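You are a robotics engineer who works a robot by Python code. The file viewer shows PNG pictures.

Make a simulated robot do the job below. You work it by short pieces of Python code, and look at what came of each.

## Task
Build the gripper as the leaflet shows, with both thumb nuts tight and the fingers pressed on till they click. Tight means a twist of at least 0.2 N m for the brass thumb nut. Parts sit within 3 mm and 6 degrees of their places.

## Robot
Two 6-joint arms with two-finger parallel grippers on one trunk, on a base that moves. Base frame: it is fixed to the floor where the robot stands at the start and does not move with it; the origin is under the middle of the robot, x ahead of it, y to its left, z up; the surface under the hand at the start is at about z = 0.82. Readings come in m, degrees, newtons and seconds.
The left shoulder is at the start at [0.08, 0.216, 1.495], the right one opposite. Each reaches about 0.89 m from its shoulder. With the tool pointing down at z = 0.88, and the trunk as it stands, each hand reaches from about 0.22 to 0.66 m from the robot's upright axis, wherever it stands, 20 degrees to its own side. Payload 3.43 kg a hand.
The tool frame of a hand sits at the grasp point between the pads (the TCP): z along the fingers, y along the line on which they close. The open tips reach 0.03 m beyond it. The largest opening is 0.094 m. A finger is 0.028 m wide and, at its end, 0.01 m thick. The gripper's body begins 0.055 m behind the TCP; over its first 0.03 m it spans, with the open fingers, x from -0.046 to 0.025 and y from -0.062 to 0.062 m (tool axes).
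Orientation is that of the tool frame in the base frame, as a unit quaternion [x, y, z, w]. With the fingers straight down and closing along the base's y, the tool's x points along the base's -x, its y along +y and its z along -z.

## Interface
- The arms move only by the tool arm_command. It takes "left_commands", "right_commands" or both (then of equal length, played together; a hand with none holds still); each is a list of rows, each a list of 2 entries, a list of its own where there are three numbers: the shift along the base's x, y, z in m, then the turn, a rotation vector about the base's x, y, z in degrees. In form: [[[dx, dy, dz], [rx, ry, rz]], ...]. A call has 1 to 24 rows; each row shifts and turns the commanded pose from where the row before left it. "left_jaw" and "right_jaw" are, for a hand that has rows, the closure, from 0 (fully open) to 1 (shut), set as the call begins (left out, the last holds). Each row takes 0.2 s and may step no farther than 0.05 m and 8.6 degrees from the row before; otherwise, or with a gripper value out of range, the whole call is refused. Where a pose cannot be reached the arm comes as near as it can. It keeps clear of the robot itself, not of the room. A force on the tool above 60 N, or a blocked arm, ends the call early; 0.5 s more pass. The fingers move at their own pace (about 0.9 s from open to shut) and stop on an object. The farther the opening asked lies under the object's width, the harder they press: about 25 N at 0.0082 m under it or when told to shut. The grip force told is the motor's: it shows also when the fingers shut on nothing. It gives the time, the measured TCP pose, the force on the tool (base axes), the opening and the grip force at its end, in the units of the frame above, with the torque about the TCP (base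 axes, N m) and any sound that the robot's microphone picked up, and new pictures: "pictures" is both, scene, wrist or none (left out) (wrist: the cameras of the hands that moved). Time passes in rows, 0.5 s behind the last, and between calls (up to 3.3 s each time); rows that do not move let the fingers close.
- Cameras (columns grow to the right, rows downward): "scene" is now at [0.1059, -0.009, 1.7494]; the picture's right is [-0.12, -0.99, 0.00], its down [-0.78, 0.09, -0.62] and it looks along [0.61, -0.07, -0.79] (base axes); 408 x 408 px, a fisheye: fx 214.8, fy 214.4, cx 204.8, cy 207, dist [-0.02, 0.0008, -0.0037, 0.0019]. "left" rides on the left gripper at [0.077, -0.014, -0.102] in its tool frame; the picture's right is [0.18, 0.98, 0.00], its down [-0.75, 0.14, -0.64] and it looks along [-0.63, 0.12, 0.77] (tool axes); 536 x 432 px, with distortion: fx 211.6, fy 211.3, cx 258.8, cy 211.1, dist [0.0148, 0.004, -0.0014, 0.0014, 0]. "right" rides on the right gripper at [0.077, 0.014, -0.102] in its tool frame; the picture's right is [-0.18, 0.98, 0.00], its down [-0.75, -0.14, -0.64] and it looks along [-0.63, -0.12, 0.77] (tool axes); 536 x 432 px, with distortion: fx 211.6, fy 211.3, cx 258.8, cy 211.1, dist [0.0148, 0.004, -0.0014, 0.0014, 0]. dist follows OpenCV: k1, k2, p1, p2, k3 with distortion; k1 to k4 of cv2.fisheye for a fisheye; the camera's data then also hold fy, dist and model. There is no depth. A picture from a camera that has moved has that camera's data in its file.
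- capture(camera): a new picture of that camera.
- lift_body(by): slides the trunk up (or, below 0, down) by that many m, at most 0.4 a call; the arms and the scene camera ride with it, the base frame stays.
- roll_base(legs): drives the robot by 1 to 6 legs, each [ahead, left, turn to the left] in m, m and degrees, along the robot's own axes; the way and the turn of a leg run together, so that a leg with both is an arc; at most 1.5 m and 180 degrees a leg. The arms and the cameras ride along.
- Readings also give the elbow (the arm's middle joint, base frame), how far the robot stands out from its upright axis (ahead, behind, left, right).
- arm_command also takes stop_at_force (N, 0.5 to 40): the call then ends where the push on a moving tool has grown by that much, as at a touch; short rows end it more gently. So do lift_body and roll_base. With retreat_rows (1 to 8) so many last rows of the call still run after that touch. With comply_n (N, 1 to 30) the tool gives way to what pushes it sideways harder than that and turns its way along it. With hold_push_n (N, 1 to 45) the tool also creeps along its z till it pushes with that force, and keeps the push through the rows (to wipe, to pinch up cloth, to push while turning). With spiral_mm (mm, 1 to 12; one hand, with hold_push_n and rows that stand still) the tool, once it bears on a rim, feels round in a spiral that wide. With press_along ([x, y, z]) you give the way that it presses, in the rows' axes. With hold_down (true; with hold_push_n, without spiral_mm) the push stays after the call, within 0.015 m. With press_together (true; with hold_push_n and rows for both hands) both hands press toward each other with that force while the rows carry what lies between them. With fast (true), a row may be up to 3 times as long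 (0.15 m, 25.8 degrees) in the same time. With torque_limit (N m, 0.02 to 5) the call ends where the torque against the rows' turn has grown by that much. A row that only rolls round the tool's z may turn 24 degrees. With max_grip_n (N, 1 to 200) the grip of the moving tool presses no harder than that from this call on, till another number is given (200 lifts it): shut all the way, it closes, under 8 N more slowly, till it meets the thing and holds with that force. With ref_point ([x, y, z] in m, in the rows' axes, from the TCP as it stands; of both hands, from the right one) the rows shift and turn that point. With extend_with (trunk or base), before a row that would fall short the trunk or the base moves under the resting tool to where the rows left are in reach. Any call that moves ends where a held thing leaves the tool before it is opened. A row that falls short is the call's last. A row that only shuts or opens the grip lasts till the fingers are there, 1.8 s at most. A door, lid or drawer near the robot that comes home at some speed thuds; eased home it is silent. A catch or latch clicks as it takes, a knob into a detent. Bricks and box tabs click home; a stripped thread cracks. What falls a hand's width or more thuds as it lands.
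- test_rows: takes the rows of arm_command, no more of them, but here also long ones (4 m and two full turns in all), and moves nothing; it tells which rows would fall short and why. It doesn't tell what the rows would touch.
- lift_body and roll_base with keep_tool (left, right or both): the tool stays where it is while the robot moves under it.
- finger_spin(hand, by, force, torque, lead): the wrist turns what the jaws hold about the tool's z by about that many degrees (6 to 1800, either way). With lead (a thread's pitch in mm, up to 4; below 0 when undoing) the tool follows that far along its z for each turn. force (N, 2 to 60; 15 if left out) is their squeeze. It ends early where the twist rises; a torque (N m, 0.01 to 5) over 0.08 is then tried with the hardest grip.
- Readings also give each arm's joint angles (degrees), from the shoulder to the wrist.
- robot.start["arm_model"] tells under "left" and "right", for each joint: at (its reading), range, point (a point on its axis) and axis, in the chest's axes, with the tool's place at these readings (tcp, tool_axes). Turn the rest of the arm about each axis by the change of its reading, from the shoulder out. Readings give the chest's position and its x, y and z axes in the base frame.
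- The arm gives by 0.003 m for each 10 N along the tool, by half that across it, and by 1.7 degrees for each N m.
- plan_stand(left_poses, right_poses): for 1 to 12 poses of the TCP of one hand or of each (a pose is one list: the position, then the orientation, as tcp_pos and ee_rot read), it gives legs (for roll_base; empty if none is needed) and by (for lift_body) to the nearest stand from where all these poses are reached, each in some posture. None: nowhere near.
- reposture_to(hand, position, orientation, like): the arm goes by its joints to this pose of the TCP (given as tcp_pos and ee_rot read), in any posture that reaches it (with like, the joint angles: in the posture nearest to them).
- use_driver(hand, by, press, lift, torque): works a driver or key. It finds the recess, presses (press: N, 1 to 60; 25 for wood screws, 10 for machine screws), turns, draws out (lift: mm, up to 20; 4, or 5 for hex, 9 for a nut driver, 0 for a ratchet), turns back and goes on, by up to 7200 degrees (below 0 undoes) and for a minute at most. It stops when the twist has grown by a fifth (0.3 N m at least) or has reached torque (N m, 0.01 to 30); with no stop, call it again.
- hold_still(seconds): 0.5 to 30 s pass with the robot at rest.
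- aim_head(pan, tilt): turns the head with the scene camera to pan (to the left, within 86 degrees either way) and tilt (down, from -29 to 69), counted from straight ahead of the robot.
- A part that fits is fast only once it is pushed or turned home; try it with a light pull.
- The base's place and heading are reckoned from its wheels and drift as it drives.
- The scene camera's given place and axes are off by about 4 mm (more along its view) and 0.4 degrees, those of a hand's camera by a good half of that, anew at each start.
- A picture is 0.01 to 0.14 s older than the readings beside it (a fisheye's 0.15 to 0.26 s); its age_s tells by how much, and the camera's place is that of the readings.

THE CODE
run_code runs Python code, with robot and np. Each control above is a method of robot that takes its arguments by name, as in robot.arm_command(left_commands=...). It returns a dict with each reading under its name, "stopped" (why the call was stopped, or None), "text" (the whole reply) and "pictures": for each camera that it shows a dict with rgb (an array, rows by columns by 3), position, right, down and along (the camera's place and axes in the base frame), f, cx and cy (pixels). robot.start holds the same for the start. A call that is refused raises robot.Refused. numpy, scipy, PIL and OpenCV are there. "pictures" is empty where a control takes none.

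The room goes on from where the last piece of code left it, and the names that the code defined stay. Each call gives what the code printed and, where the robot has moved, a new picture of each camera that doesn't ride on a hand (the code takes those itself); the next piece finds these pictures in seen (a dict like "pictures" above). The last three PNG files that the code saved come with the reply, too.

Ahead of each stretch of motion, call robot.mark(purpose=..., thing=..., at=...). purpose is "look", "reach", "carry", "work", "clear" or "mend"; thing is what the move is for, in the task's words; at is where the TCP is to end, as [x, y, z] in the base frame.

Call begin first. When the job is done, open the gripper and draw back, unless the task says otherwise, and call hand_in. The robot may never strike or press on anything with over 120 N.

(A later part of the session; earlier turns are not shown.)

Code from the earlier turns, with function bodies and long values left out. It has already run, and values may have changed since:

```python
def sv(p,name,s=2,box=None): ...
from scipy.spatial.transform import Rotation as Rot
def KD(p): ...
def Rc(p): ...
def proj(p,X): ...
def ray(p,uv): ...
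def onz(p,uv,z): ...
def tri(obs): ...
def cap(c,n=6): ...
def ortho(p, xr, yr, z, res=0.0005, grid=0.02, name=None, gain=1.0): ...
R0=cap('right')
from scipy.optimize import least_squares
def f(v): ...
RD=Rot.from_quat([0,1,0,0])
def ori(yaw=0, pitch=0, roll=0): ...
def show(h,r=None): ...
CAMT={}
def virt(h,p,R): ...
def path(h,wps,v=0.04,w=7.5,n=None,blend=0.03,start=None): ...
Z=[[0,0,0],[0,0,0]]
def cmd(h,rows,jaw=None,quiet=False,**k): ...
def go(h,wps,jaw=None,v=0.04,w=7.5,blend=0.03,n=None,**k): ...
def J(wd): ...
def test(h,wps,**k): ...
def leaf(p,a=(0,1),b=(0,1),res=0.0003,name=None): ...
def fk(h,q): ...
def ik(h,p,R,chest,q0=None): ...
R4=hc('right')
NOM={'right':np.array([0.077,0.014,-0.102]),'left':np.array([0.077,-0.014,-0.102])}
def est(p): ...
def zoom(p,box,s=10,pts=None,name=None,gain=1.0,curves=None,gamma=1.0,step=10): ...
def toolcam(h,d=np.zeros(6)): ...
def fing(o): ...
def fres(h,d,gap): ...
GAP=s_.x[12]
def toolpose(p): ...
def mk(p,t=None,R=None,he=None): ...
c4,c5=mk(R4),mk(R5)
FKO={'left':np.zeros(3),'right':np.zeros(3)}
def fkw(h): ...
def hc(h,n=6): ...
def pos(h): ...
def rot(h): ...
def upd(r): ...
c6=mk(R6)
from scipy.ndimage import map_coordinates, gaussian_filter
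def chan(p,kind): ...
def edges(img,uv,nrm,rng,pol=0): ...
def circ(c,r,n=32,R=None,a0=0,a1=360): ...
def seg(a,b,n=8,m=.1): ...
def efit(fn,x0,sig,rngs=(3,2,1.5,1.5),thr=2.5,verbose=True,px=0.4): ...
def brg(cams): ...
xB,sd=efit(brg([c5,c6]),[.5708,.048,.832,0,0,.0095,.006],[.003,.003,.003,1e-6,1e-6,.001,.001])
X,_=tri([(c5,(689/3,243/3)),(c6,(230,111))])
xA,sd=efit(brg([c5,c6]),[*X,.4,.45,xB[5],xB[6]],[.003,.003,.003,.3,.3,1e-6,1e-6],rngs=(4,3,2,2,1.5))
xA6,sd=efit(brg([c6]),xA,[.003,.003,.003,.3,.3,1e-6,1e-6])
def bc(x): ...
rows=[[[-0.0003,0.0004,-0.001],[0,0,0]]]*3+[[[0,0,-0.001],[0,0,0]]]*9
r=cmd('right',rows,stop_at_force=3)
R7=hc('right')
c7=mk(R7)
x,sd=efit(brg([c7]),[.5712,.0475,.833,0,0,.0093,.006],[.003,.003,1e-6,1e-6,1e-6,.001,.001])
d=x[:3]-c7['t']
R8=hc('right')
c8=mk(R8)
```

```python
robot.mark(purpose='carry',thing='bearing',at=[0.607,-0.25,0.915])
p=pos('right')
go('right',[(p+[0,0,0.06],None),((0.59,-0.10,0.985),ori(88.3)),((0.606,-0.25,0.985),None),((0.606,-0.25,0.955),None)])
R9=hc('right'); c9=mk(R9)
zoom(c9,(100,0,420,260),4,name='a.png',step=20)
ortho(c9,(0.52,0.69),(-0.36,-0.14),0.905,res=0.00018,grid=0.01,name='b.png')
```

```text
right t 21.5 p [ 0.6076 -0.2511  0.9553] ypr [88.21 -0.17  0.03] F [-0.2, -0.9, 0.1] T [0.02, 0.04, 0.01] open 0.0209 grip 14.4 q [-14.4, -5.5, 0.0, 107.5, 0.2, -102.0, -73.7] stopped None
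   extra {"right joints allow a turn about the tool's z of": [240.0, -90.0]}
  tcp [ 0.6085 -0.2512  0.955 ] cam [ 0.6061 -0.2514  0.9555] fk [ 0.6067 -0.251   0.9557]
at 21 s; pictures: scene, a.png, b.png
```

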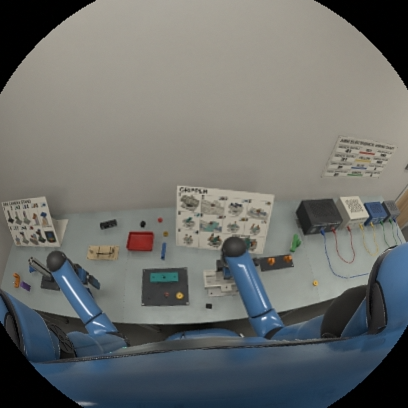

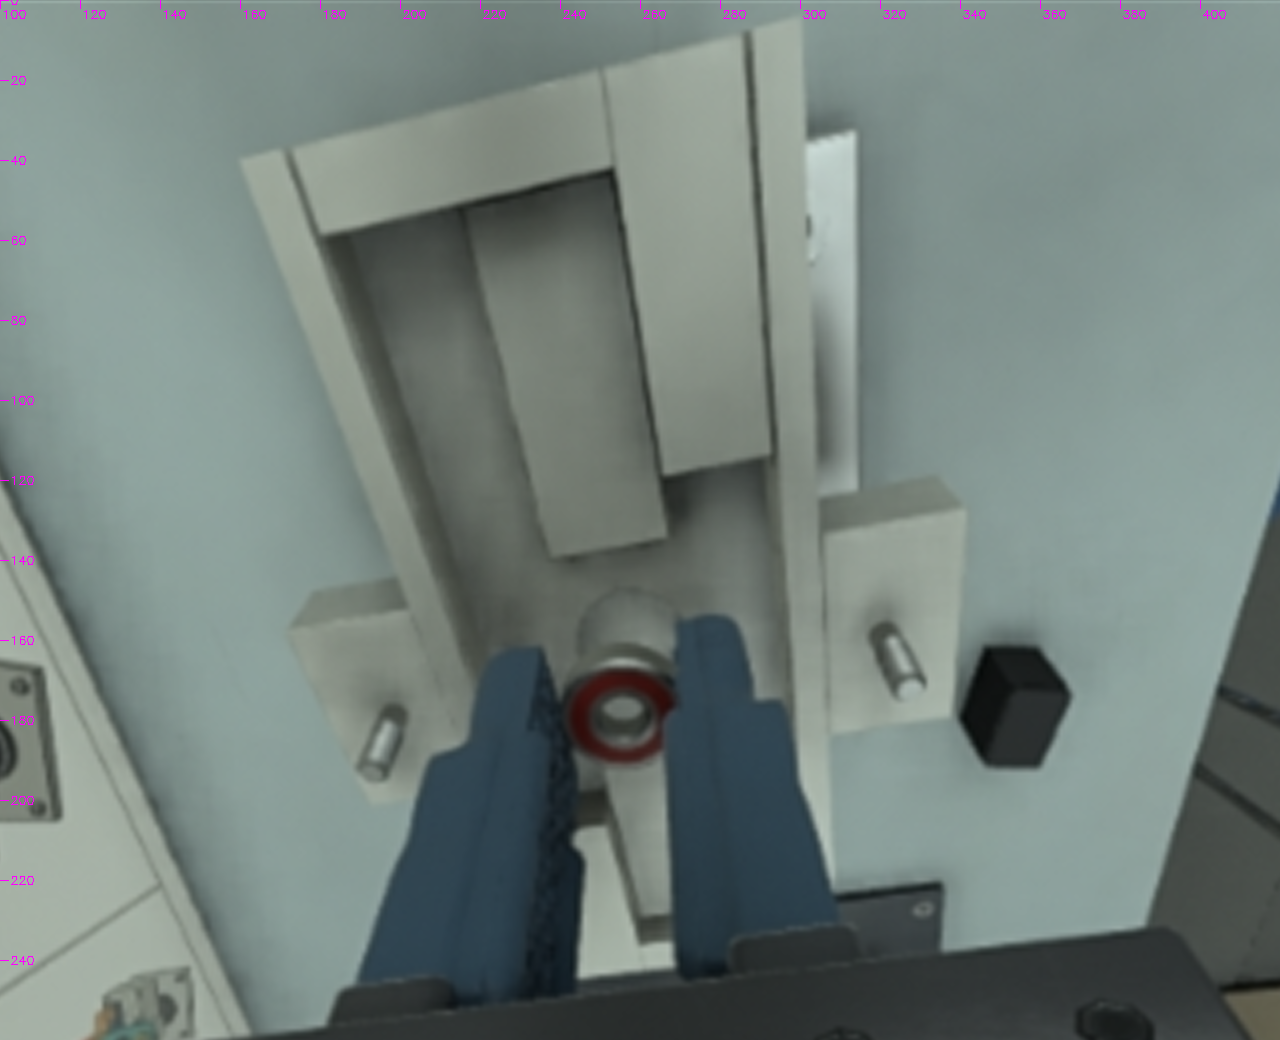

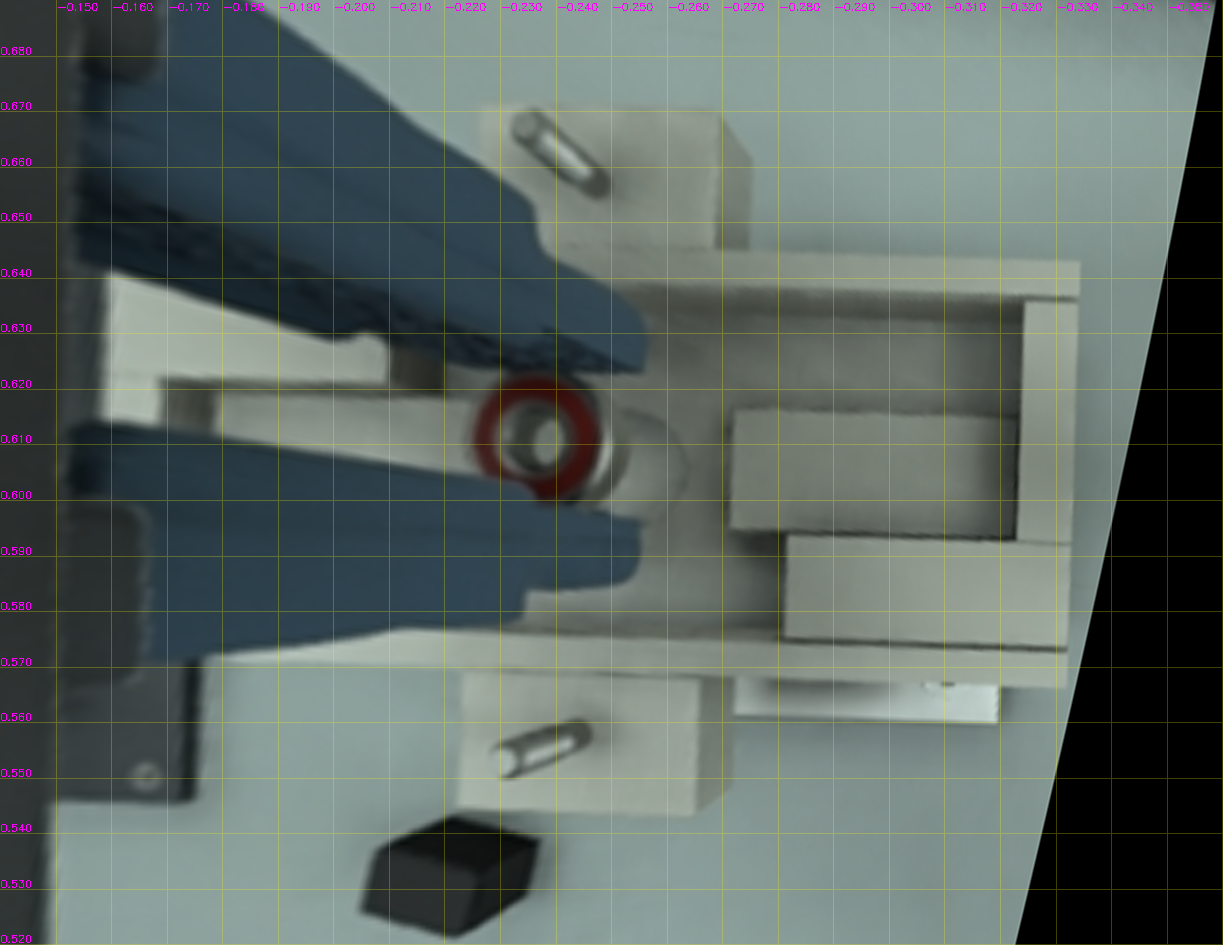

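```python
def hitbox(o,X,boxes,eps=0.0006):
    d=X-o; L=np.linalg.norm(d,axis=1); d=d/L[:,None]; d=np.where(np.abs(d)<1e-9,1e-9,d); hit=np.zeros(len(X),bool)
    for lo,hi in boxes:
        lo,hi=np.minimum(lo,hi)+eps,np.maximum(lo,hi)-eps
        t1=(lo-o)/d; t2=(hi-o)/d; tn=np.minimum(t1,t2).max(1); tf=np.maximum(t1,t2).min(1)
        hit|=(tn<tf)&(tn<L)&(tf>0)
    return hit
def gripvis(c,X):
    o=c['open']/2; B=[((-.03,-.07,-.09),(.027,.07,-.047))]
    for s_ in (1,-1): B+=[((-.017,s_*(o-.002),.0),(.017,s_*(o+.014),.033)),((-.018,s_*(o-.003),-.06),(.018,s_*(o+.023),.012))]
    B+=c.get('held',[])
    Ri=c['R'].inv()
    return ~hitbox(Ri.apply(c['position']-c['t']),Ri.apply(X-c['t']),[(np.array(a),np.array(b)) for a,b in B],0)
HN=['x','y','z','yaw','a','b','ai','bi','c2','d','c','e','h1','h2','rs','l','lu','su','hs','pa','pb','pz']
H0=dict(zip(HN,[.607,-.2485,.908,np.radians(-1.6),.0372,.0855,.0305,.076,.0117,.0355,.0115,.022,.010,.017,.0113,.021,.062,.0485,.02,.065,.072,.082]))
def hR(m): return Rot.from_euler('z',m['yaw'])
def hO(m): return np.array([m['x'],m['y'],m['z']])
def h2w(m,Pn):
    Pn=np.array(Pn,float); R=hR(m)
    if Pn.ndim==1 or Pn.shape[1]==3: return R.apply(Pn)+hO(m)
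    return np.c_[R.apply(Pn[:,:3])+hO(m),R.apply(Pn[:,3:])]
def w2h(m,X): return hR(m).inv().apply(np.array(X)-hO(m))
def hcurves(m,mg=.1,inner=True):
    a,b,ai,bi,c2,d,c,e,h1,h2,rs,l,lu,su,hs,pa,pb,pz=[m[k] for k in HN[4:]]
    S_=lambda p,q,n: seg(p,q,n,mg)
    C=[S_((a,l,0),(a,b,0),12),S_((a,-l,0),(a,-b,0),12),S_((-a,b,0),(a,b,0),16),S_((-ai,bi,0),(c2,bi,0),10),S_((c2,d,0),(ai,d,0),6),S_((c2,d,0),(c2,bi,0),8),
       S_((a,l,0),(lu,l,0),7),S_((a,-l,0),(lu,-l,0),7),S_((lu,-l,0),(lu,l,0),10)]
    if inner: C+=[S_((-c,e,-h1),(c,e,-h1),7),S_((-c,e,-h1),(-c,bi,-h1),10),S_((c,e,-h1),(c,d,-h1),4),S_((ai,-bi,-h2),(ai,d,-h2),14),circ((su,0,hs),.0027,8)]
    C+=[k*[-1,-1,1,-1,-1,1] for k in C]
    if inner: C+=[circ((0,0,-h2),rs,28)]
    C+=[S_((-pa,-pb,-pz),(-pa,pb,-pz),24),S_((-pa,pb,-pz),(pa,pb,-pz),24),S_((-pa,-pb,-pz),(pa,-pb,-pz),24)]
    return C
XB=[]
def hboxes(m):
    a,b,ai,bi,c2,d,c,e,h1,h2,rs,l,lu,su,hs,pa,pb,pz=[m[k] for k in HN[4:]]
    B=[((ai,-b,-.03),(a,b,0)),((-a,bi,-.03),(a,b,0)),((c2,d,-.03),(a,b,0)),((-c,e,-.03),(c,b,-h1)),((ai,-l,-.016),(lu,l,0)),((su-.003,-.003,0),(su+.003,.003,hs-.001))]
    B=[(np.array(p),np.array(q)) for p,q in B]; B+=[(p*[-1,-1,1],q*[-1,-1,1]) for p,q in B]
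    return B+[(np.array((-a,-b,-.032)),np.array((a,b,-h2)))]+[(np.array(p),np.array(q)) for p,q in XB]
def hmask(m):
    return lambda c,X,uv: gripvis(c,X)&~hitbox(w2h(m,c['position']),w2h(m,X),hboxes(m))
def pert(p,d,he=None):
    t,R=p['tp']; return mk(p,t+d[:3],Rot.from_rotvec(d[3:])*R,he)
def toolpose(p):
    h=p['h']; Rt=Rc(p)@CAMT[h][1].T; Rs=[Rot.from_matrix(Rt),Rot.from_quat(p['quat'])]; ts=[p['position']-Rt@NOM[h],p['tcp']]
    if 'fk' in p: Rs+=[p['fk'][1]]*2; ts+=[p['fk'][0]+FKO[h]]*2
    return np.mean(ts,0),Rot.concatenate(Rs).mean()
R0.update(h='right',tcp=np.array(robot.start['right_tcp_pos']),quat=np.array([0,1,0,0.]),open=.0938)
R9['held']=[((-.013,-.013,.024),(.013,.013,.034))]
V=[R0,R4,R9]
for p in V: p['tp']=toolpose(p)
def fn(x):
    m=dict(zip(HN,x)); Pn=h2w(m,np.vstack(hcurves(m))); n=len(HN)
    return [(pert(p,x[n+6*i:n+6*i+6]),'rgb',Pn,hmask(m)) for i,p in enumerate(V)]
x0=np.r_[[H0[k] for k in HN],np.zeros(18)]
ps=[.0006]*3+[.0015]*3
sg=np.r_[[.005,.005,.005,.03]+[.003]*18,[.005,.005,.0006,.0015,.0015,.01],ps,ps]
x,sd=efit(fn,x0,sg,rngs=(5,4,3,2,1.5,1.5),thr=2)
HM=dict(zip(HN,x)); print({k:(round(v*1000,1),round(s_*1000,1)) for k,v,s_ in zip(HN,x,sd)}); print(x[len(HN):].reshape(-1,6)*1000)
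cs=[k[0] for k in fn(x)]
def hov(c,m=None): 
    m=m or HM
    return [proj(c,h2w(m,k)[:,:3]) for k in hcurves(m,0)]
zoom(cs[0],(195,40,370,180),6,curves=hov(cs[0]),name='a.png',step=20)
zoom(cs[1],(80,0,330,200),5,curves=hov(cs[1]),name='b.png',step=20)
zoom(cs[2],(140,0,370,250),5,curves=hov(cs[2]),name='c.png',step=20)
```

```text
fit n [300, 278, 164] med [0.1, 0.11, 0.13]
{'x': (np.float64(606.4), np.float64(0.5)), 'y': (np.float64(-247.9), np.float64(0.5)), 'z': (np.float64(909.0), np.float64(1.0)), 'yaw': (np.float64(-32.3), np.float64(1.2)), 'a': (np.float64(37.2), np.float64(0.2)), 'b': (np.float64(85.2), np.float64(0.4)), 'ai': (np.float64(30.2), np.float64(0.2)), 'bi': (np.float64(75.7), np.float64(0.4)), 'c2': (np.float64(12.1), np.float64(0.1)), 'd': (np.float64(35.6), np.float64(0.2)), 'c': (np.float64(11.1), np.float64(0.1)), 'e': (np.float64(22.0), np.float64(0.1)), 'h1': (np.float64(9.5), np.float64(0.2)), 'h2': (np.float64(14.8), np.float64(0.3)), 'rs': (np.float64(11.5), np.float64(0.1)), 'l': (np.float64(21.0), np.float64(0.1)), 'lu': (np.float64(61.9), np.float64(0.3)), 'su': (np.float64(47.3), np.float64(0.3)), 'hs': (np.float64(19.9), np.float64(0.3)), 'pa': (np.float64(59.6), np.float64(0.3)), 'pb': (np.float64(69.6), np.float64(0.4)), 'pz': (np.float64(81.6), np.float64(0.8))}
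[[ 1.2425  0.1145  0.0059 -0.0177 -0.0099 -0.0426]
 [ 0.1203  0.3034  0.4417  1.5755 -1.6867 -0.5191]
 [-0.1296 -0.3131 -0.4619  1.0248  0.9407  0.5712]]
at 21 s; pictures: a.png, b.png, c.png
```

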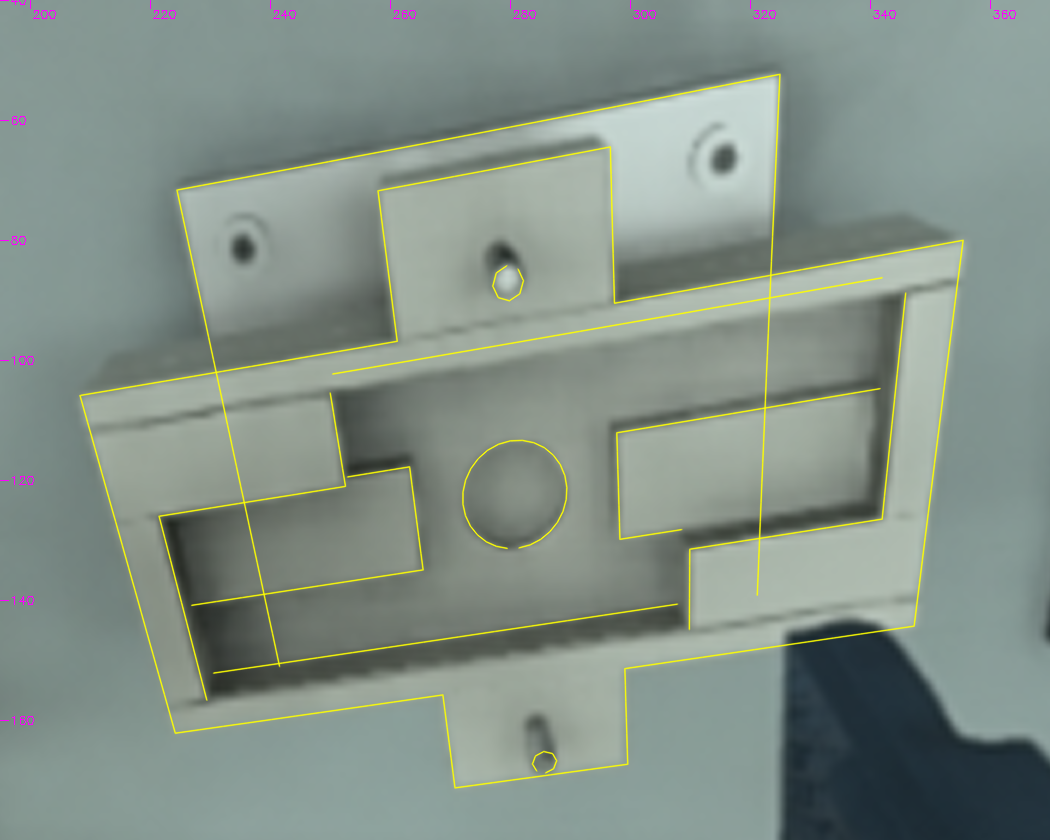

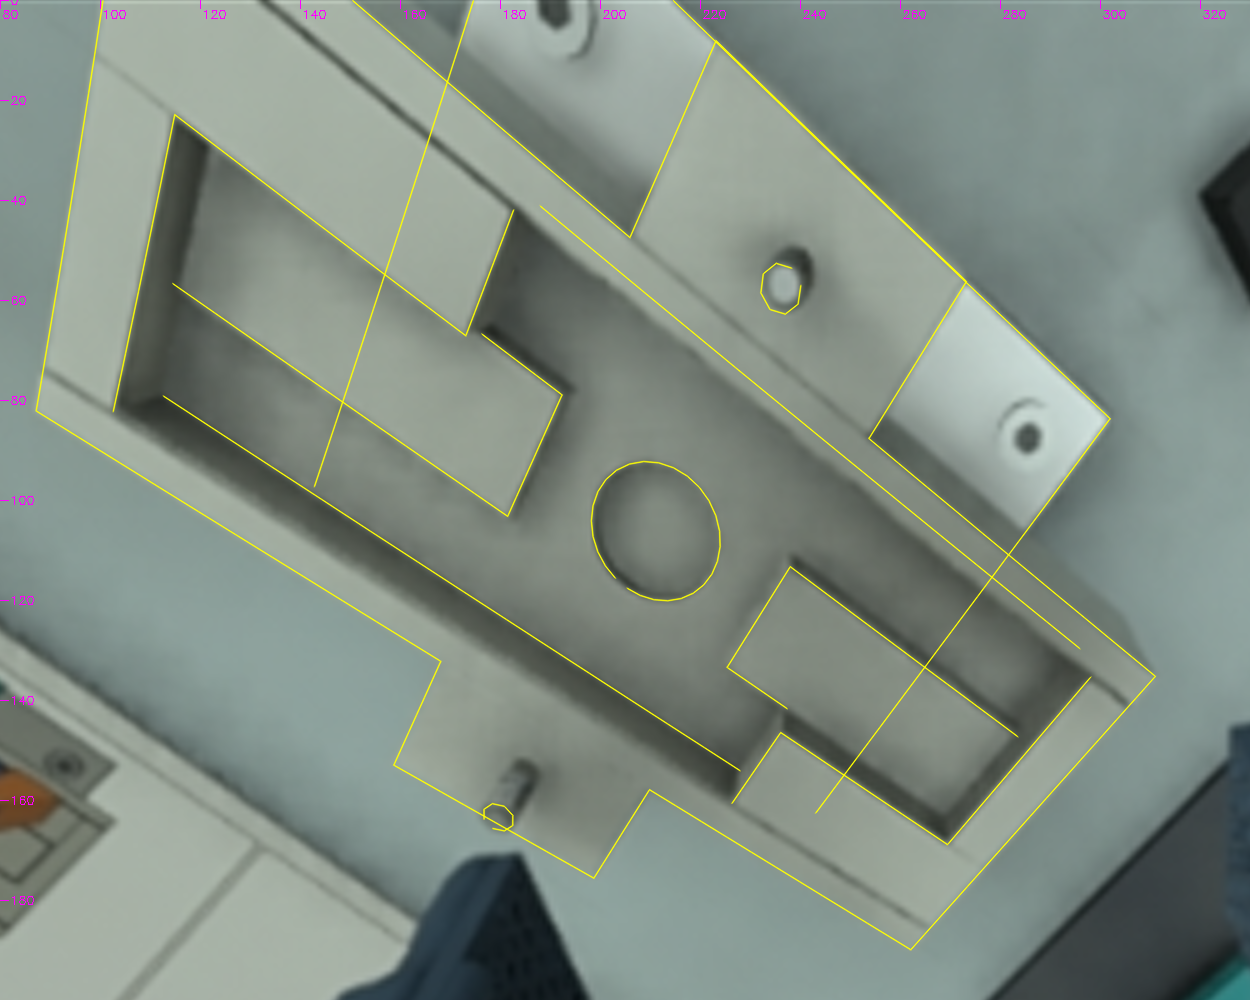

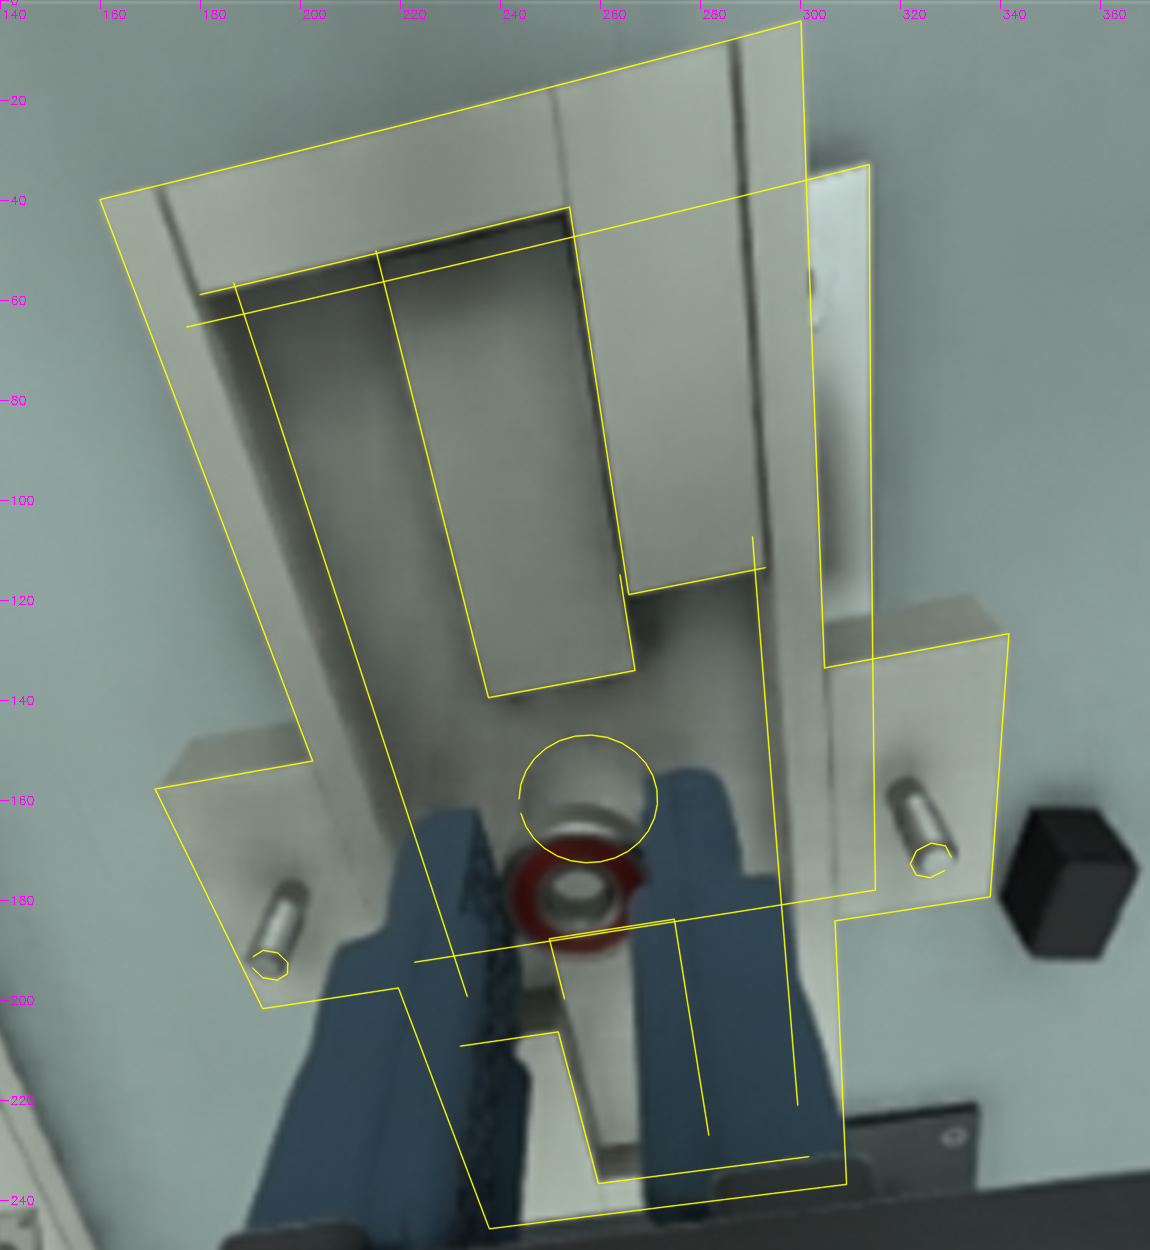

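```python
def loc(p,inner=True,rngs=(3,2,1.5),name=None,thr=2):
    p['tp']=toolpose(p); Pn=h2w(HM,np.vstack(hcurves(HM,inner=inner)))
    x,sd=efit(lambda x:[(pert(p,x),'rgb',Pn,hmask(HM))],np.zeros(6),[.001]*3+[.002]*3,rngs=rngs,thr=thr)
    c=pert(p,x); print('  loc d',np.round(x*1000,2),'sd',np.round(sd[:3]*1000,2),'tcp in H',np.round(w2h(HM,c['t'])*1000,2),'ypr',np.round((hR(HM).inv()*c['R']*RD.inv()).as_euler('ZYX',degrees=True),2))
    return c
def tcam(p):
    c=mk(p,np.zeros(3),Rot.identity()); return c
def fmask(c,X,uv):
    o=(c['open']+GAP)/2; B=[]
    for s_ in (1,-1): B+=[((-.0145,s_*(o-.0008),.0),(.0145,s_*(o+.011),.0305)),((-.0155,s_*(o-.002),-.06),(.0155,s_*(o+.02),.012))]
    B+=[((-.03,-.07,-.09),(.027,.07,-.047))]
    Ri=c['R'].inv()
    return ~hitbox(Ri.apply(c['position']-c['t']),Ri.apply(X-c['t']),[(np.array(a),np.array(b)) for a,b in B],0)
def heldbrg(p,z,sz=1e-6,st=.1):
    c=tcam(p)
    def fn(x):
        R=Rot.from_rotvec([x[3],x[4],0]); return [(c,'red',np.r_[circ(x[:3],x[5],40,R),circ(x[:3],x[6],24,R)],fmask)]
    x,sd=efit(fn,[0,0,z,0,0,.0092,.006],[.003,.003,sz,st,st,.0002,.0002]); print('  held',np.round(x*1000,2),np.round(sd*1000,2)); return x
x8=heldbrg(R8,.025); x9=heldbrg(R9,.025)
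def hori(yaw=0,pitch=0,roll=0): return hR(HM)*ori(yaw,pitch,roll)
def servo(h,c,pt_tool,target_H,R,v=0.015,n=None,via=None,**k):
    """move so that the tool-frame point gets to target_H; c is the picture located on the housing"""
    tg=h2w(HM,target_H)-R.apply(pt_tool)
    wps=([] if via is None else [(h2w(HM,w)-R.apply(pt_tool),R) for w in via])+[(tg,R)]
    rows=path(h,wps,v=v,n=n,blend=0.004,start=(c['t'],c['R']))
    print('  servo shift mm',np.round((tg-c['t'])*1000,2))
    return cmd(h,rows,**k)
c9=loc(R9)
pb=x9[:3]+[0,0,.007]
servo('right',c9,pb,[0,0,-HM['h2']+.004],hori(90),v=.01)
R10=hc('right'); R10['held']=R9['held']; c10=loc(R10)
print(w2h(HM,c10['t']+c10['R'].apply(pb))*1000)
zoom(c10,(160,90,360,250),6,curves=hov(c10),name='a.png',step=20,gamma=.8)
```

```text
fit n [57] med [0.06]
  held [ 0.19 -0.08 25.   19.4  -4.96  9.18  5.96] [ 0.06  0.07  0.   24.02 24.52  0.1   0.08]
  fit n [57] med [0.06]
  held [ 0.13 -0.06 25.   14.39  4.92  9.21  5.96] [ 0.06  0.07  0.   23.24 24.01  0.1   0.08]
  fit n [164] med [0.12]
  loc d [-0.11 -0.35 -0.47  1.72  1.18  0.67] sd [0.08 0.09 0.12] tcp in H [ 0.6  -3.55 46.  ] ypr [90.12 -0.27  0.11]
  servo shift mm [ -0.54   3.7  -24.84]
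right t 22.6 p [ 0.6056 -0.2479  0.9308] ypr [88.22  0.27 -0.31] F [-0.1, -0.4, 0.4] T [-0.01, 0.01, 0.0] open 0.0209 grip 14.8 q [-15.5, -5.8, 0.0, 103.3, -0.3, -97.3, -72.7] stopped None
   extra {"right joints allow a turn about the tool's z of": [240.0, -100.0]}
  tcp [ 0.6057 -0.2487  0.9309] cam [ 0.6059 -0.2463  0.9302] fk [ 0.6055 -0.247   0.9307]
  fit n [149] med [0.16]
  loc d [-0.5  -0.62 -1.19  1.39  2.16 -0.68] sd [0.06 0.05 0.1 ] tcp in H [-1.24  0.02 20.42] ypr [90.07  0.15 -0.15]
[ -1.0948  -0.1876 -11.5801]
at 23 s; pictures: scene, a.png
```

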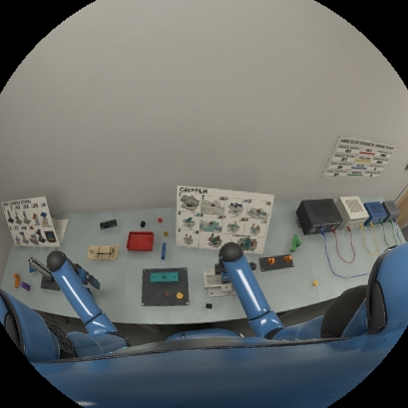

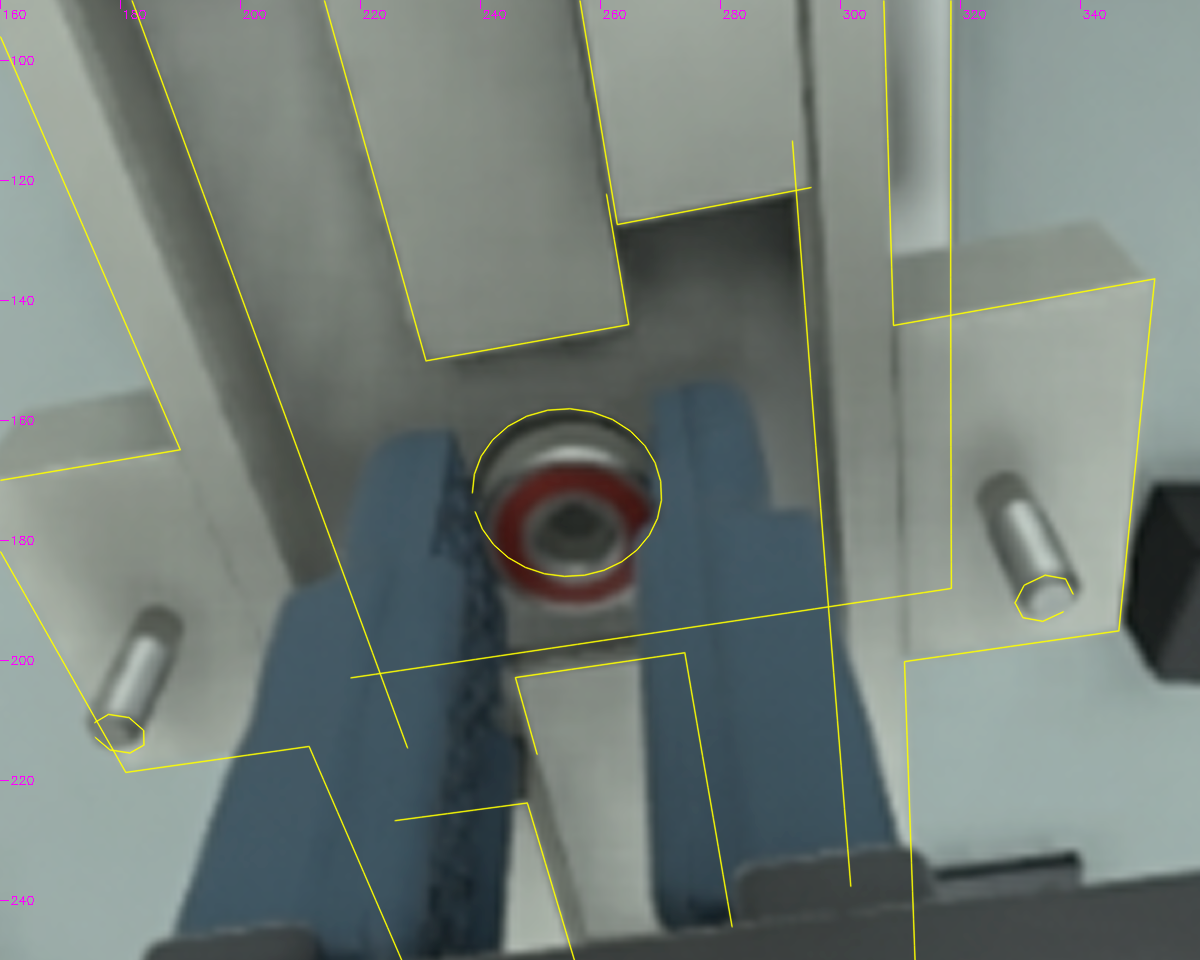

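```python
def look(h,held=None,inner=True,**k):
    p=hc(h)
    if held is not None: p['held']=held
    return loc(p,inner=inner,**k)
def where(c,pt): return np.round(w2h(HM,c['t']+c['R'].apply(pt))*1000,2)
HB=R9['held']
servo('right',c10,pb,[0,0,-HM['h2']+.001],c10['R'],n=2)
c11=look('right',HB); print(where(c11,pb))
```

```text
servo shift mm [ 1.1   0.15 -2.26]
right t 23.3 p [ 0.6068 -0.2475  0.9276] ypr [88.22  0.29 -0.26] F [0.7, -0.8, 0.1] T [0.01, -0.01, 0.0] open 0.0209 grip 14.3 q [-15.4, -5.6, 0.0, 102.7, -0.3, -97.0, -72.8] stopped None
   extra {"right joints allow a turn about the tool's z of": [240.0, -100.0]}
  tcp [ 0.6068 -0.2478  0.9269] cam [ 0.6071 -0.2472  0.9281] fk [ 0.6067 -0.2472  0.9284]
  fit n [154] med [0.16]
  loc d [ 0.11 -0.24 -0.43  1.11  0.34 -0.21] sd [0.06 0.05 0.1 ] tcp in H [ 0.55  0.35 18.53] ypr [90.09  0.17 -0.21]
[  0.72   0.13 -13.47]
at 23 s; pictures: scene
```

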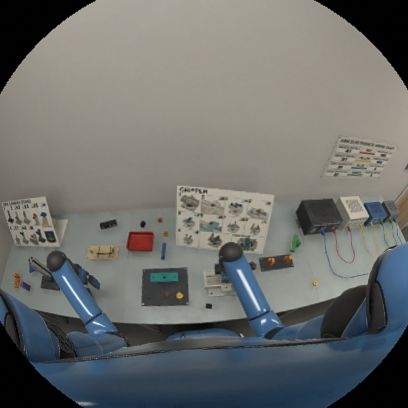

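```python
rows=[[[-0.0005,-0.0001,-0.0007],[0,0,0]]]+[[[0,0,-0.001],[0,0,0]]]*5
cmd('right',rows,stop_at_force=4)
c12=look('right',HB); print(where(c12,pb)); heldbrg(c12,.025)
zoom(c12,(200,130,310,220),10,name='a.png',gamma=.7)
```

```text
right t 24.9 p [ 0.6062 -0.2468  0.9261] ypr [88.22  0.29 -0.26] F [0.5, 0.0, 1.3] T [0.0, 0.0, 0.02] open 0.0209 grip 14.8 q [-15.6, -5.7, 0.0, 102.4, -0.3, -96.6, -72.6] stopped stopped in row 6 (right hand): the force on the tool changed by as much as was asked; the commanded pose now lies on the row's line, as far along as the tool got
   extra {"right joints allow a turn about the tool's z of": [240.0, -100.0], 'stopped in row 6 (right hand)': "the force on the tool changed by as much as was asked; the commanded pose now lies on the row's line, as far along as the tool got"}
  tcp [ 0.6066 -0.2472  0.9259] cam [ 0.6068 -0.2465  0.9257] fk [ 0.6058 -0.2463  0.9262]
  fit n [152] med [0.17]
  loc d [-0.35 -0.1  -0.55  1.81  1.11 -0.64] sd [0.06 0.04 0.09] tcp in H [-0.57  1.24 16.45] ypr [90.05  0.14 -0.17]
[ -0.41   1.03 -15.55]
  fit n [57] med [0.07]
  held [ 0.12 -0.12 25.   12.09 -6.13  9.18  5.97] [ 0.06  0.07  0.   23.79 24.38  0.1   0.08]
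at 25 s; pictures: scene, a.png
```

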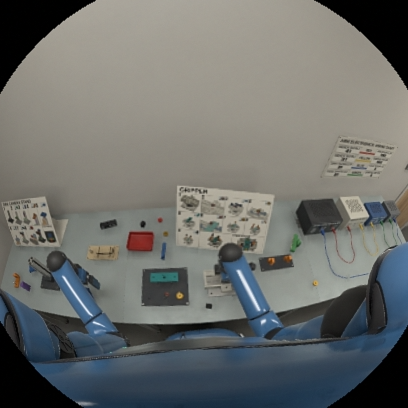

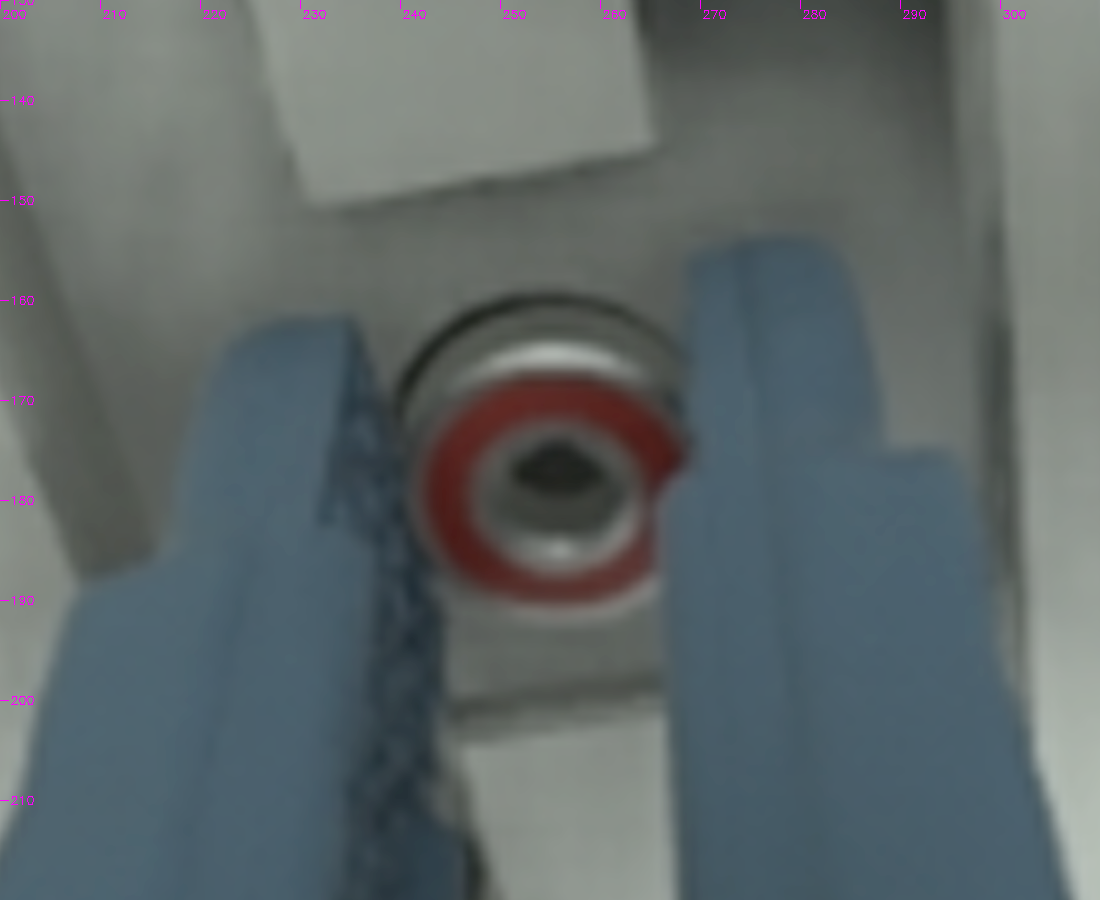

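```python
robot.mark(purpose='work',thing='bearing',at=[0.6064,-0.2478,0.924])
r=cmd('right',[[[0.00015,-0.0005,0],[0,0,0]]]*2+[Z]*3,hold_push_n=4)
c13=look('right',HB); print(where(c13,pb)); heldbrg(c13,.025)
zoom(c13,(200,130,310,220),10,name='a.png',gamma=.7)
```

```text
right t 26.1 p [ 0.6065 -0.2472  0.9254] ypr [88.23  0.24 -0.26] F [-1.0, -1.0, 3.5] T [0.02, 0.1, -0.02] open 0.0209 grip 14.1 q [-15.4, -5.5, 0.0, 102.1, -0.2, -96.5, -72.8] stopped None
   extra {'left_mean force': [0.12, 0.02, 0.18], 'right_mean force': [-0.66, -0.47, 2.59], "right joints allow a turn about the tool's z of": [240.0, -100.0]}
  tcp [ 0.6061 -0.2477  0.925 ] cam [ 0.6074 -0.2477  0.9248] fk [ 0.607  -0.2467  0.9259]
  fit n [150] med [0.16]
  loc d [-0.13 -0.42 -0.88  1.13  1.57 -0.55] sd [0.06 0.04 0.09] tcp in H [ 0.33  0.32 15.51] ypr [90.07  0.11 -0.13]
[  0.46   0.14 -16.49]
  fit n [57] med [0.05]
  held [  0.12  -0.12  25.    11.36 -11.36   9.18   5.96] [ 0.06  0.07  0.   23.85 24.64  0.1   0.08]
at 26 s; pictures: scene, a.png
```

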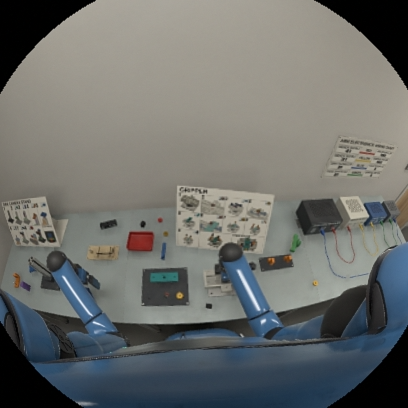

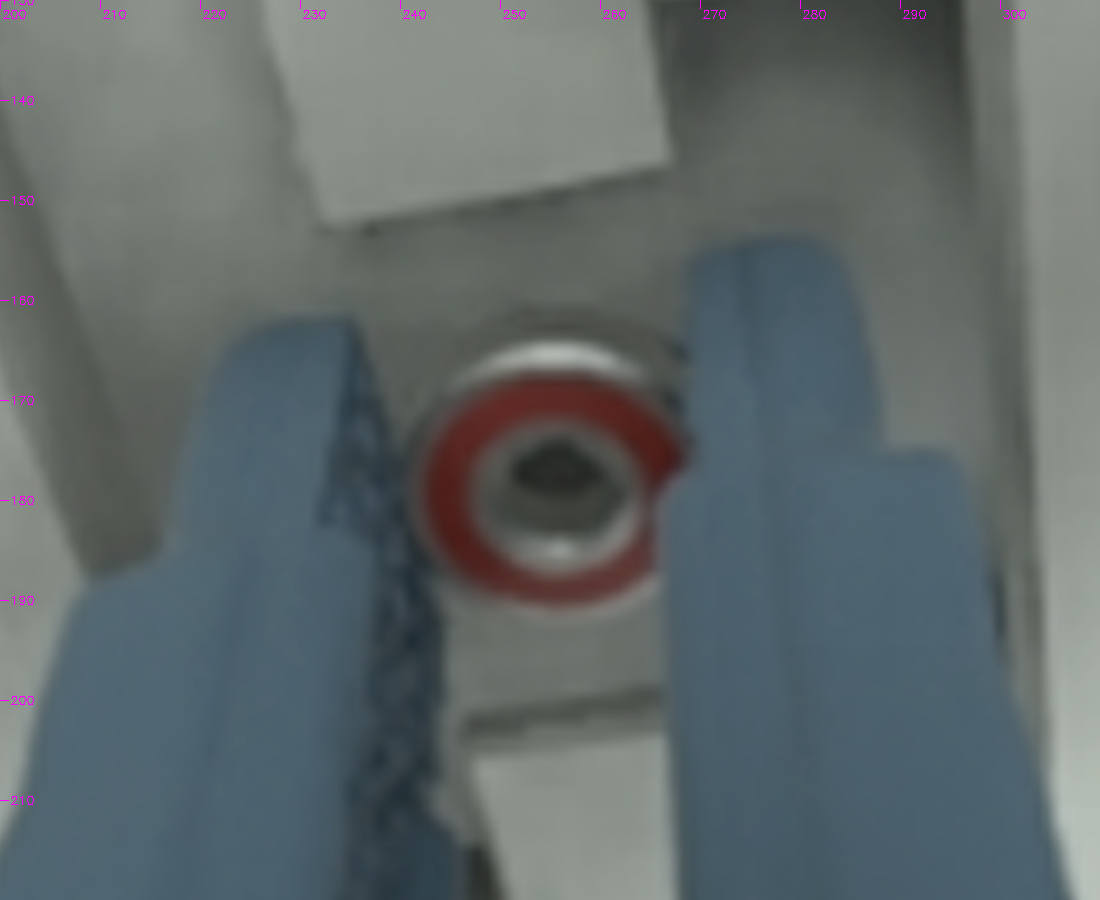

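```python
robot.mark(purpose='clear',thing='bearing',at=[0.6064,-0.2478,0.928])
r=cmd('right',[Z,Z,[[0,0,0.002],[0,0,0]]],jaw=J(0.029))
c14=look('right',HB)
def brgH(cams,z0,sxy=.001,sz=.003,st=.1):
    def fn(x):
        R=Rot.from_rotvec([x[3],x[4],0]); Pn=h2w(HM,np.r_[circ(x[:3],.00919,40,R),circ(x[:3],.00596,24,R)])
        return [(c,'red',Pn,fmask) for c in cams]
    x,sd=efit(fn,[0,0,z0,0,0],[sxy,sxy,sz,st,st]); print('  brg in H',np.round(x*1000,2),np.round(sd*1000,2)); return x
brgH([c14],-.012)
zoom(c14,(200,130,310,220),10,name='a.png',gamma=.7)
```

```text
right t 27.5 p [ 0.6063 -0.2475  0.9251] ypr [88.23  0.26 -0.11] F [1.2, -0.9, 0.5] T [0.02, -0.02, -0.03] open 0.0288 grip 0.1 q [-15.4, -5.6, 0.0, 102.2, -0.2, -96.6, -72.8] stopped None
   extra {"right joints allow a turn about the tool's z of": [240.0, -100.0]}
  tcp [ 0.6062 -0.2476  0.925 ] cam [ 0.6075 -0.2476  0.9248] fk [ 0.6065 -0.2475  0.9251]
  fit n [151] med [0.17]
  loc d [ 0.13  0.05 -0.54  1.22  0.56  0.17] sd [0.06 0.04 0.1 ] tcp in H [ 0.38  0.47 15.48] ypr [90.11  0.11 -0.07]
  fit n [64] med [0.06]
  brg in H [  0.21   0.26 -11.95   3.22   5.06] [ 0.12  0.48  0.84 19.97 22.11]
at 27 s; pictures: scene, a.png
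```

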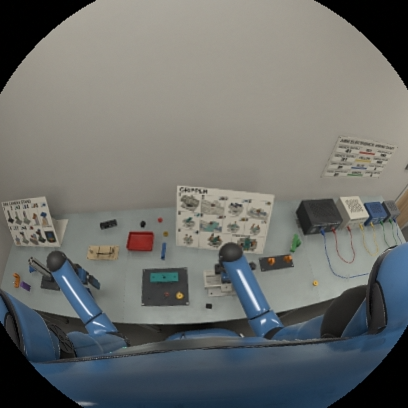

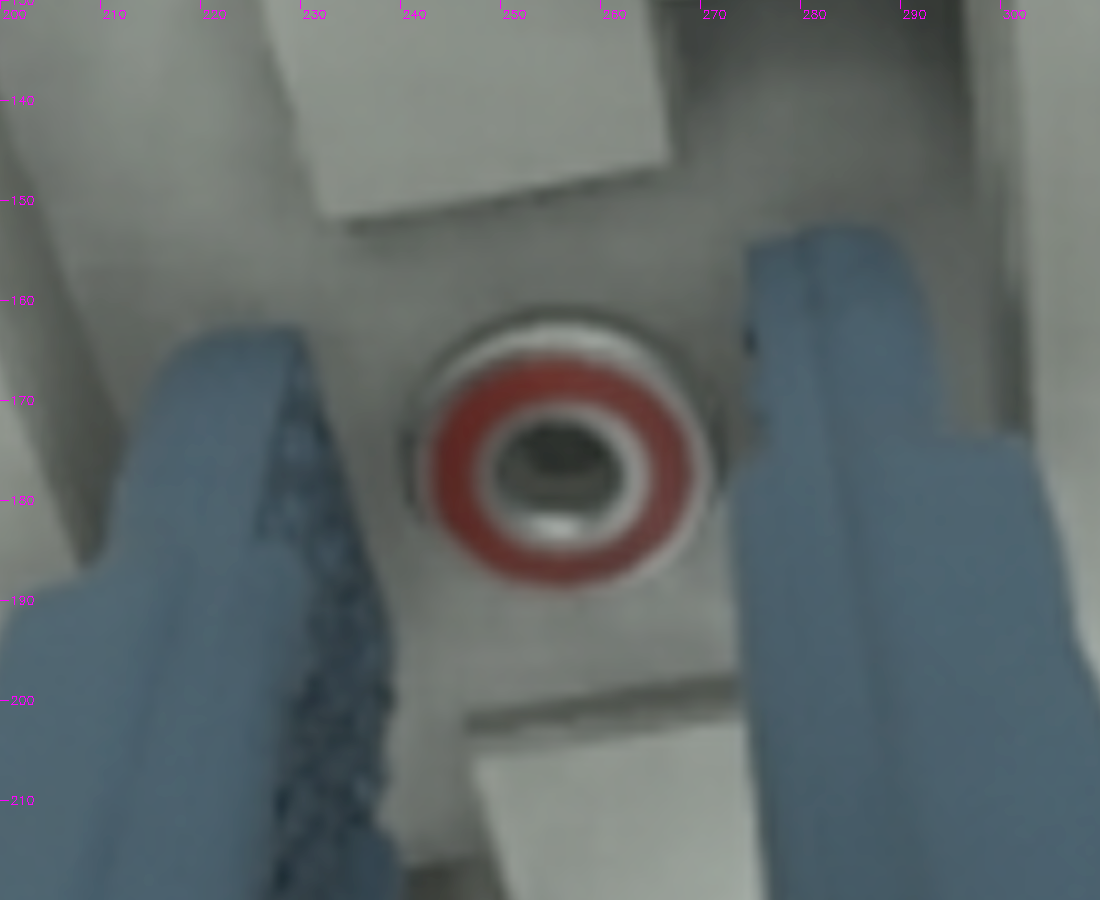

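```python
L4=hc('left'); l4=mk(L4)
ortho(l4,(0.52,0.66),(0.34,0.44),0.832,res=0.00014,grid=0.01,name='a.png')
zoom(l4,(20,180,80,245),14,name='b.png',gamma=.7)
ortho(cs[0],(0.72,0.88),(-0.04,0.07),0.832,res=0.0002,grid=0.01,name='c.png')
```

```text
tcp [0.5776 0.315  0.999 ] cam [0.5772 0.315  0.9999] fk [0.5762 0.315  0.9995]
at 27 s; pictures: a.png, b.png, c.png
```

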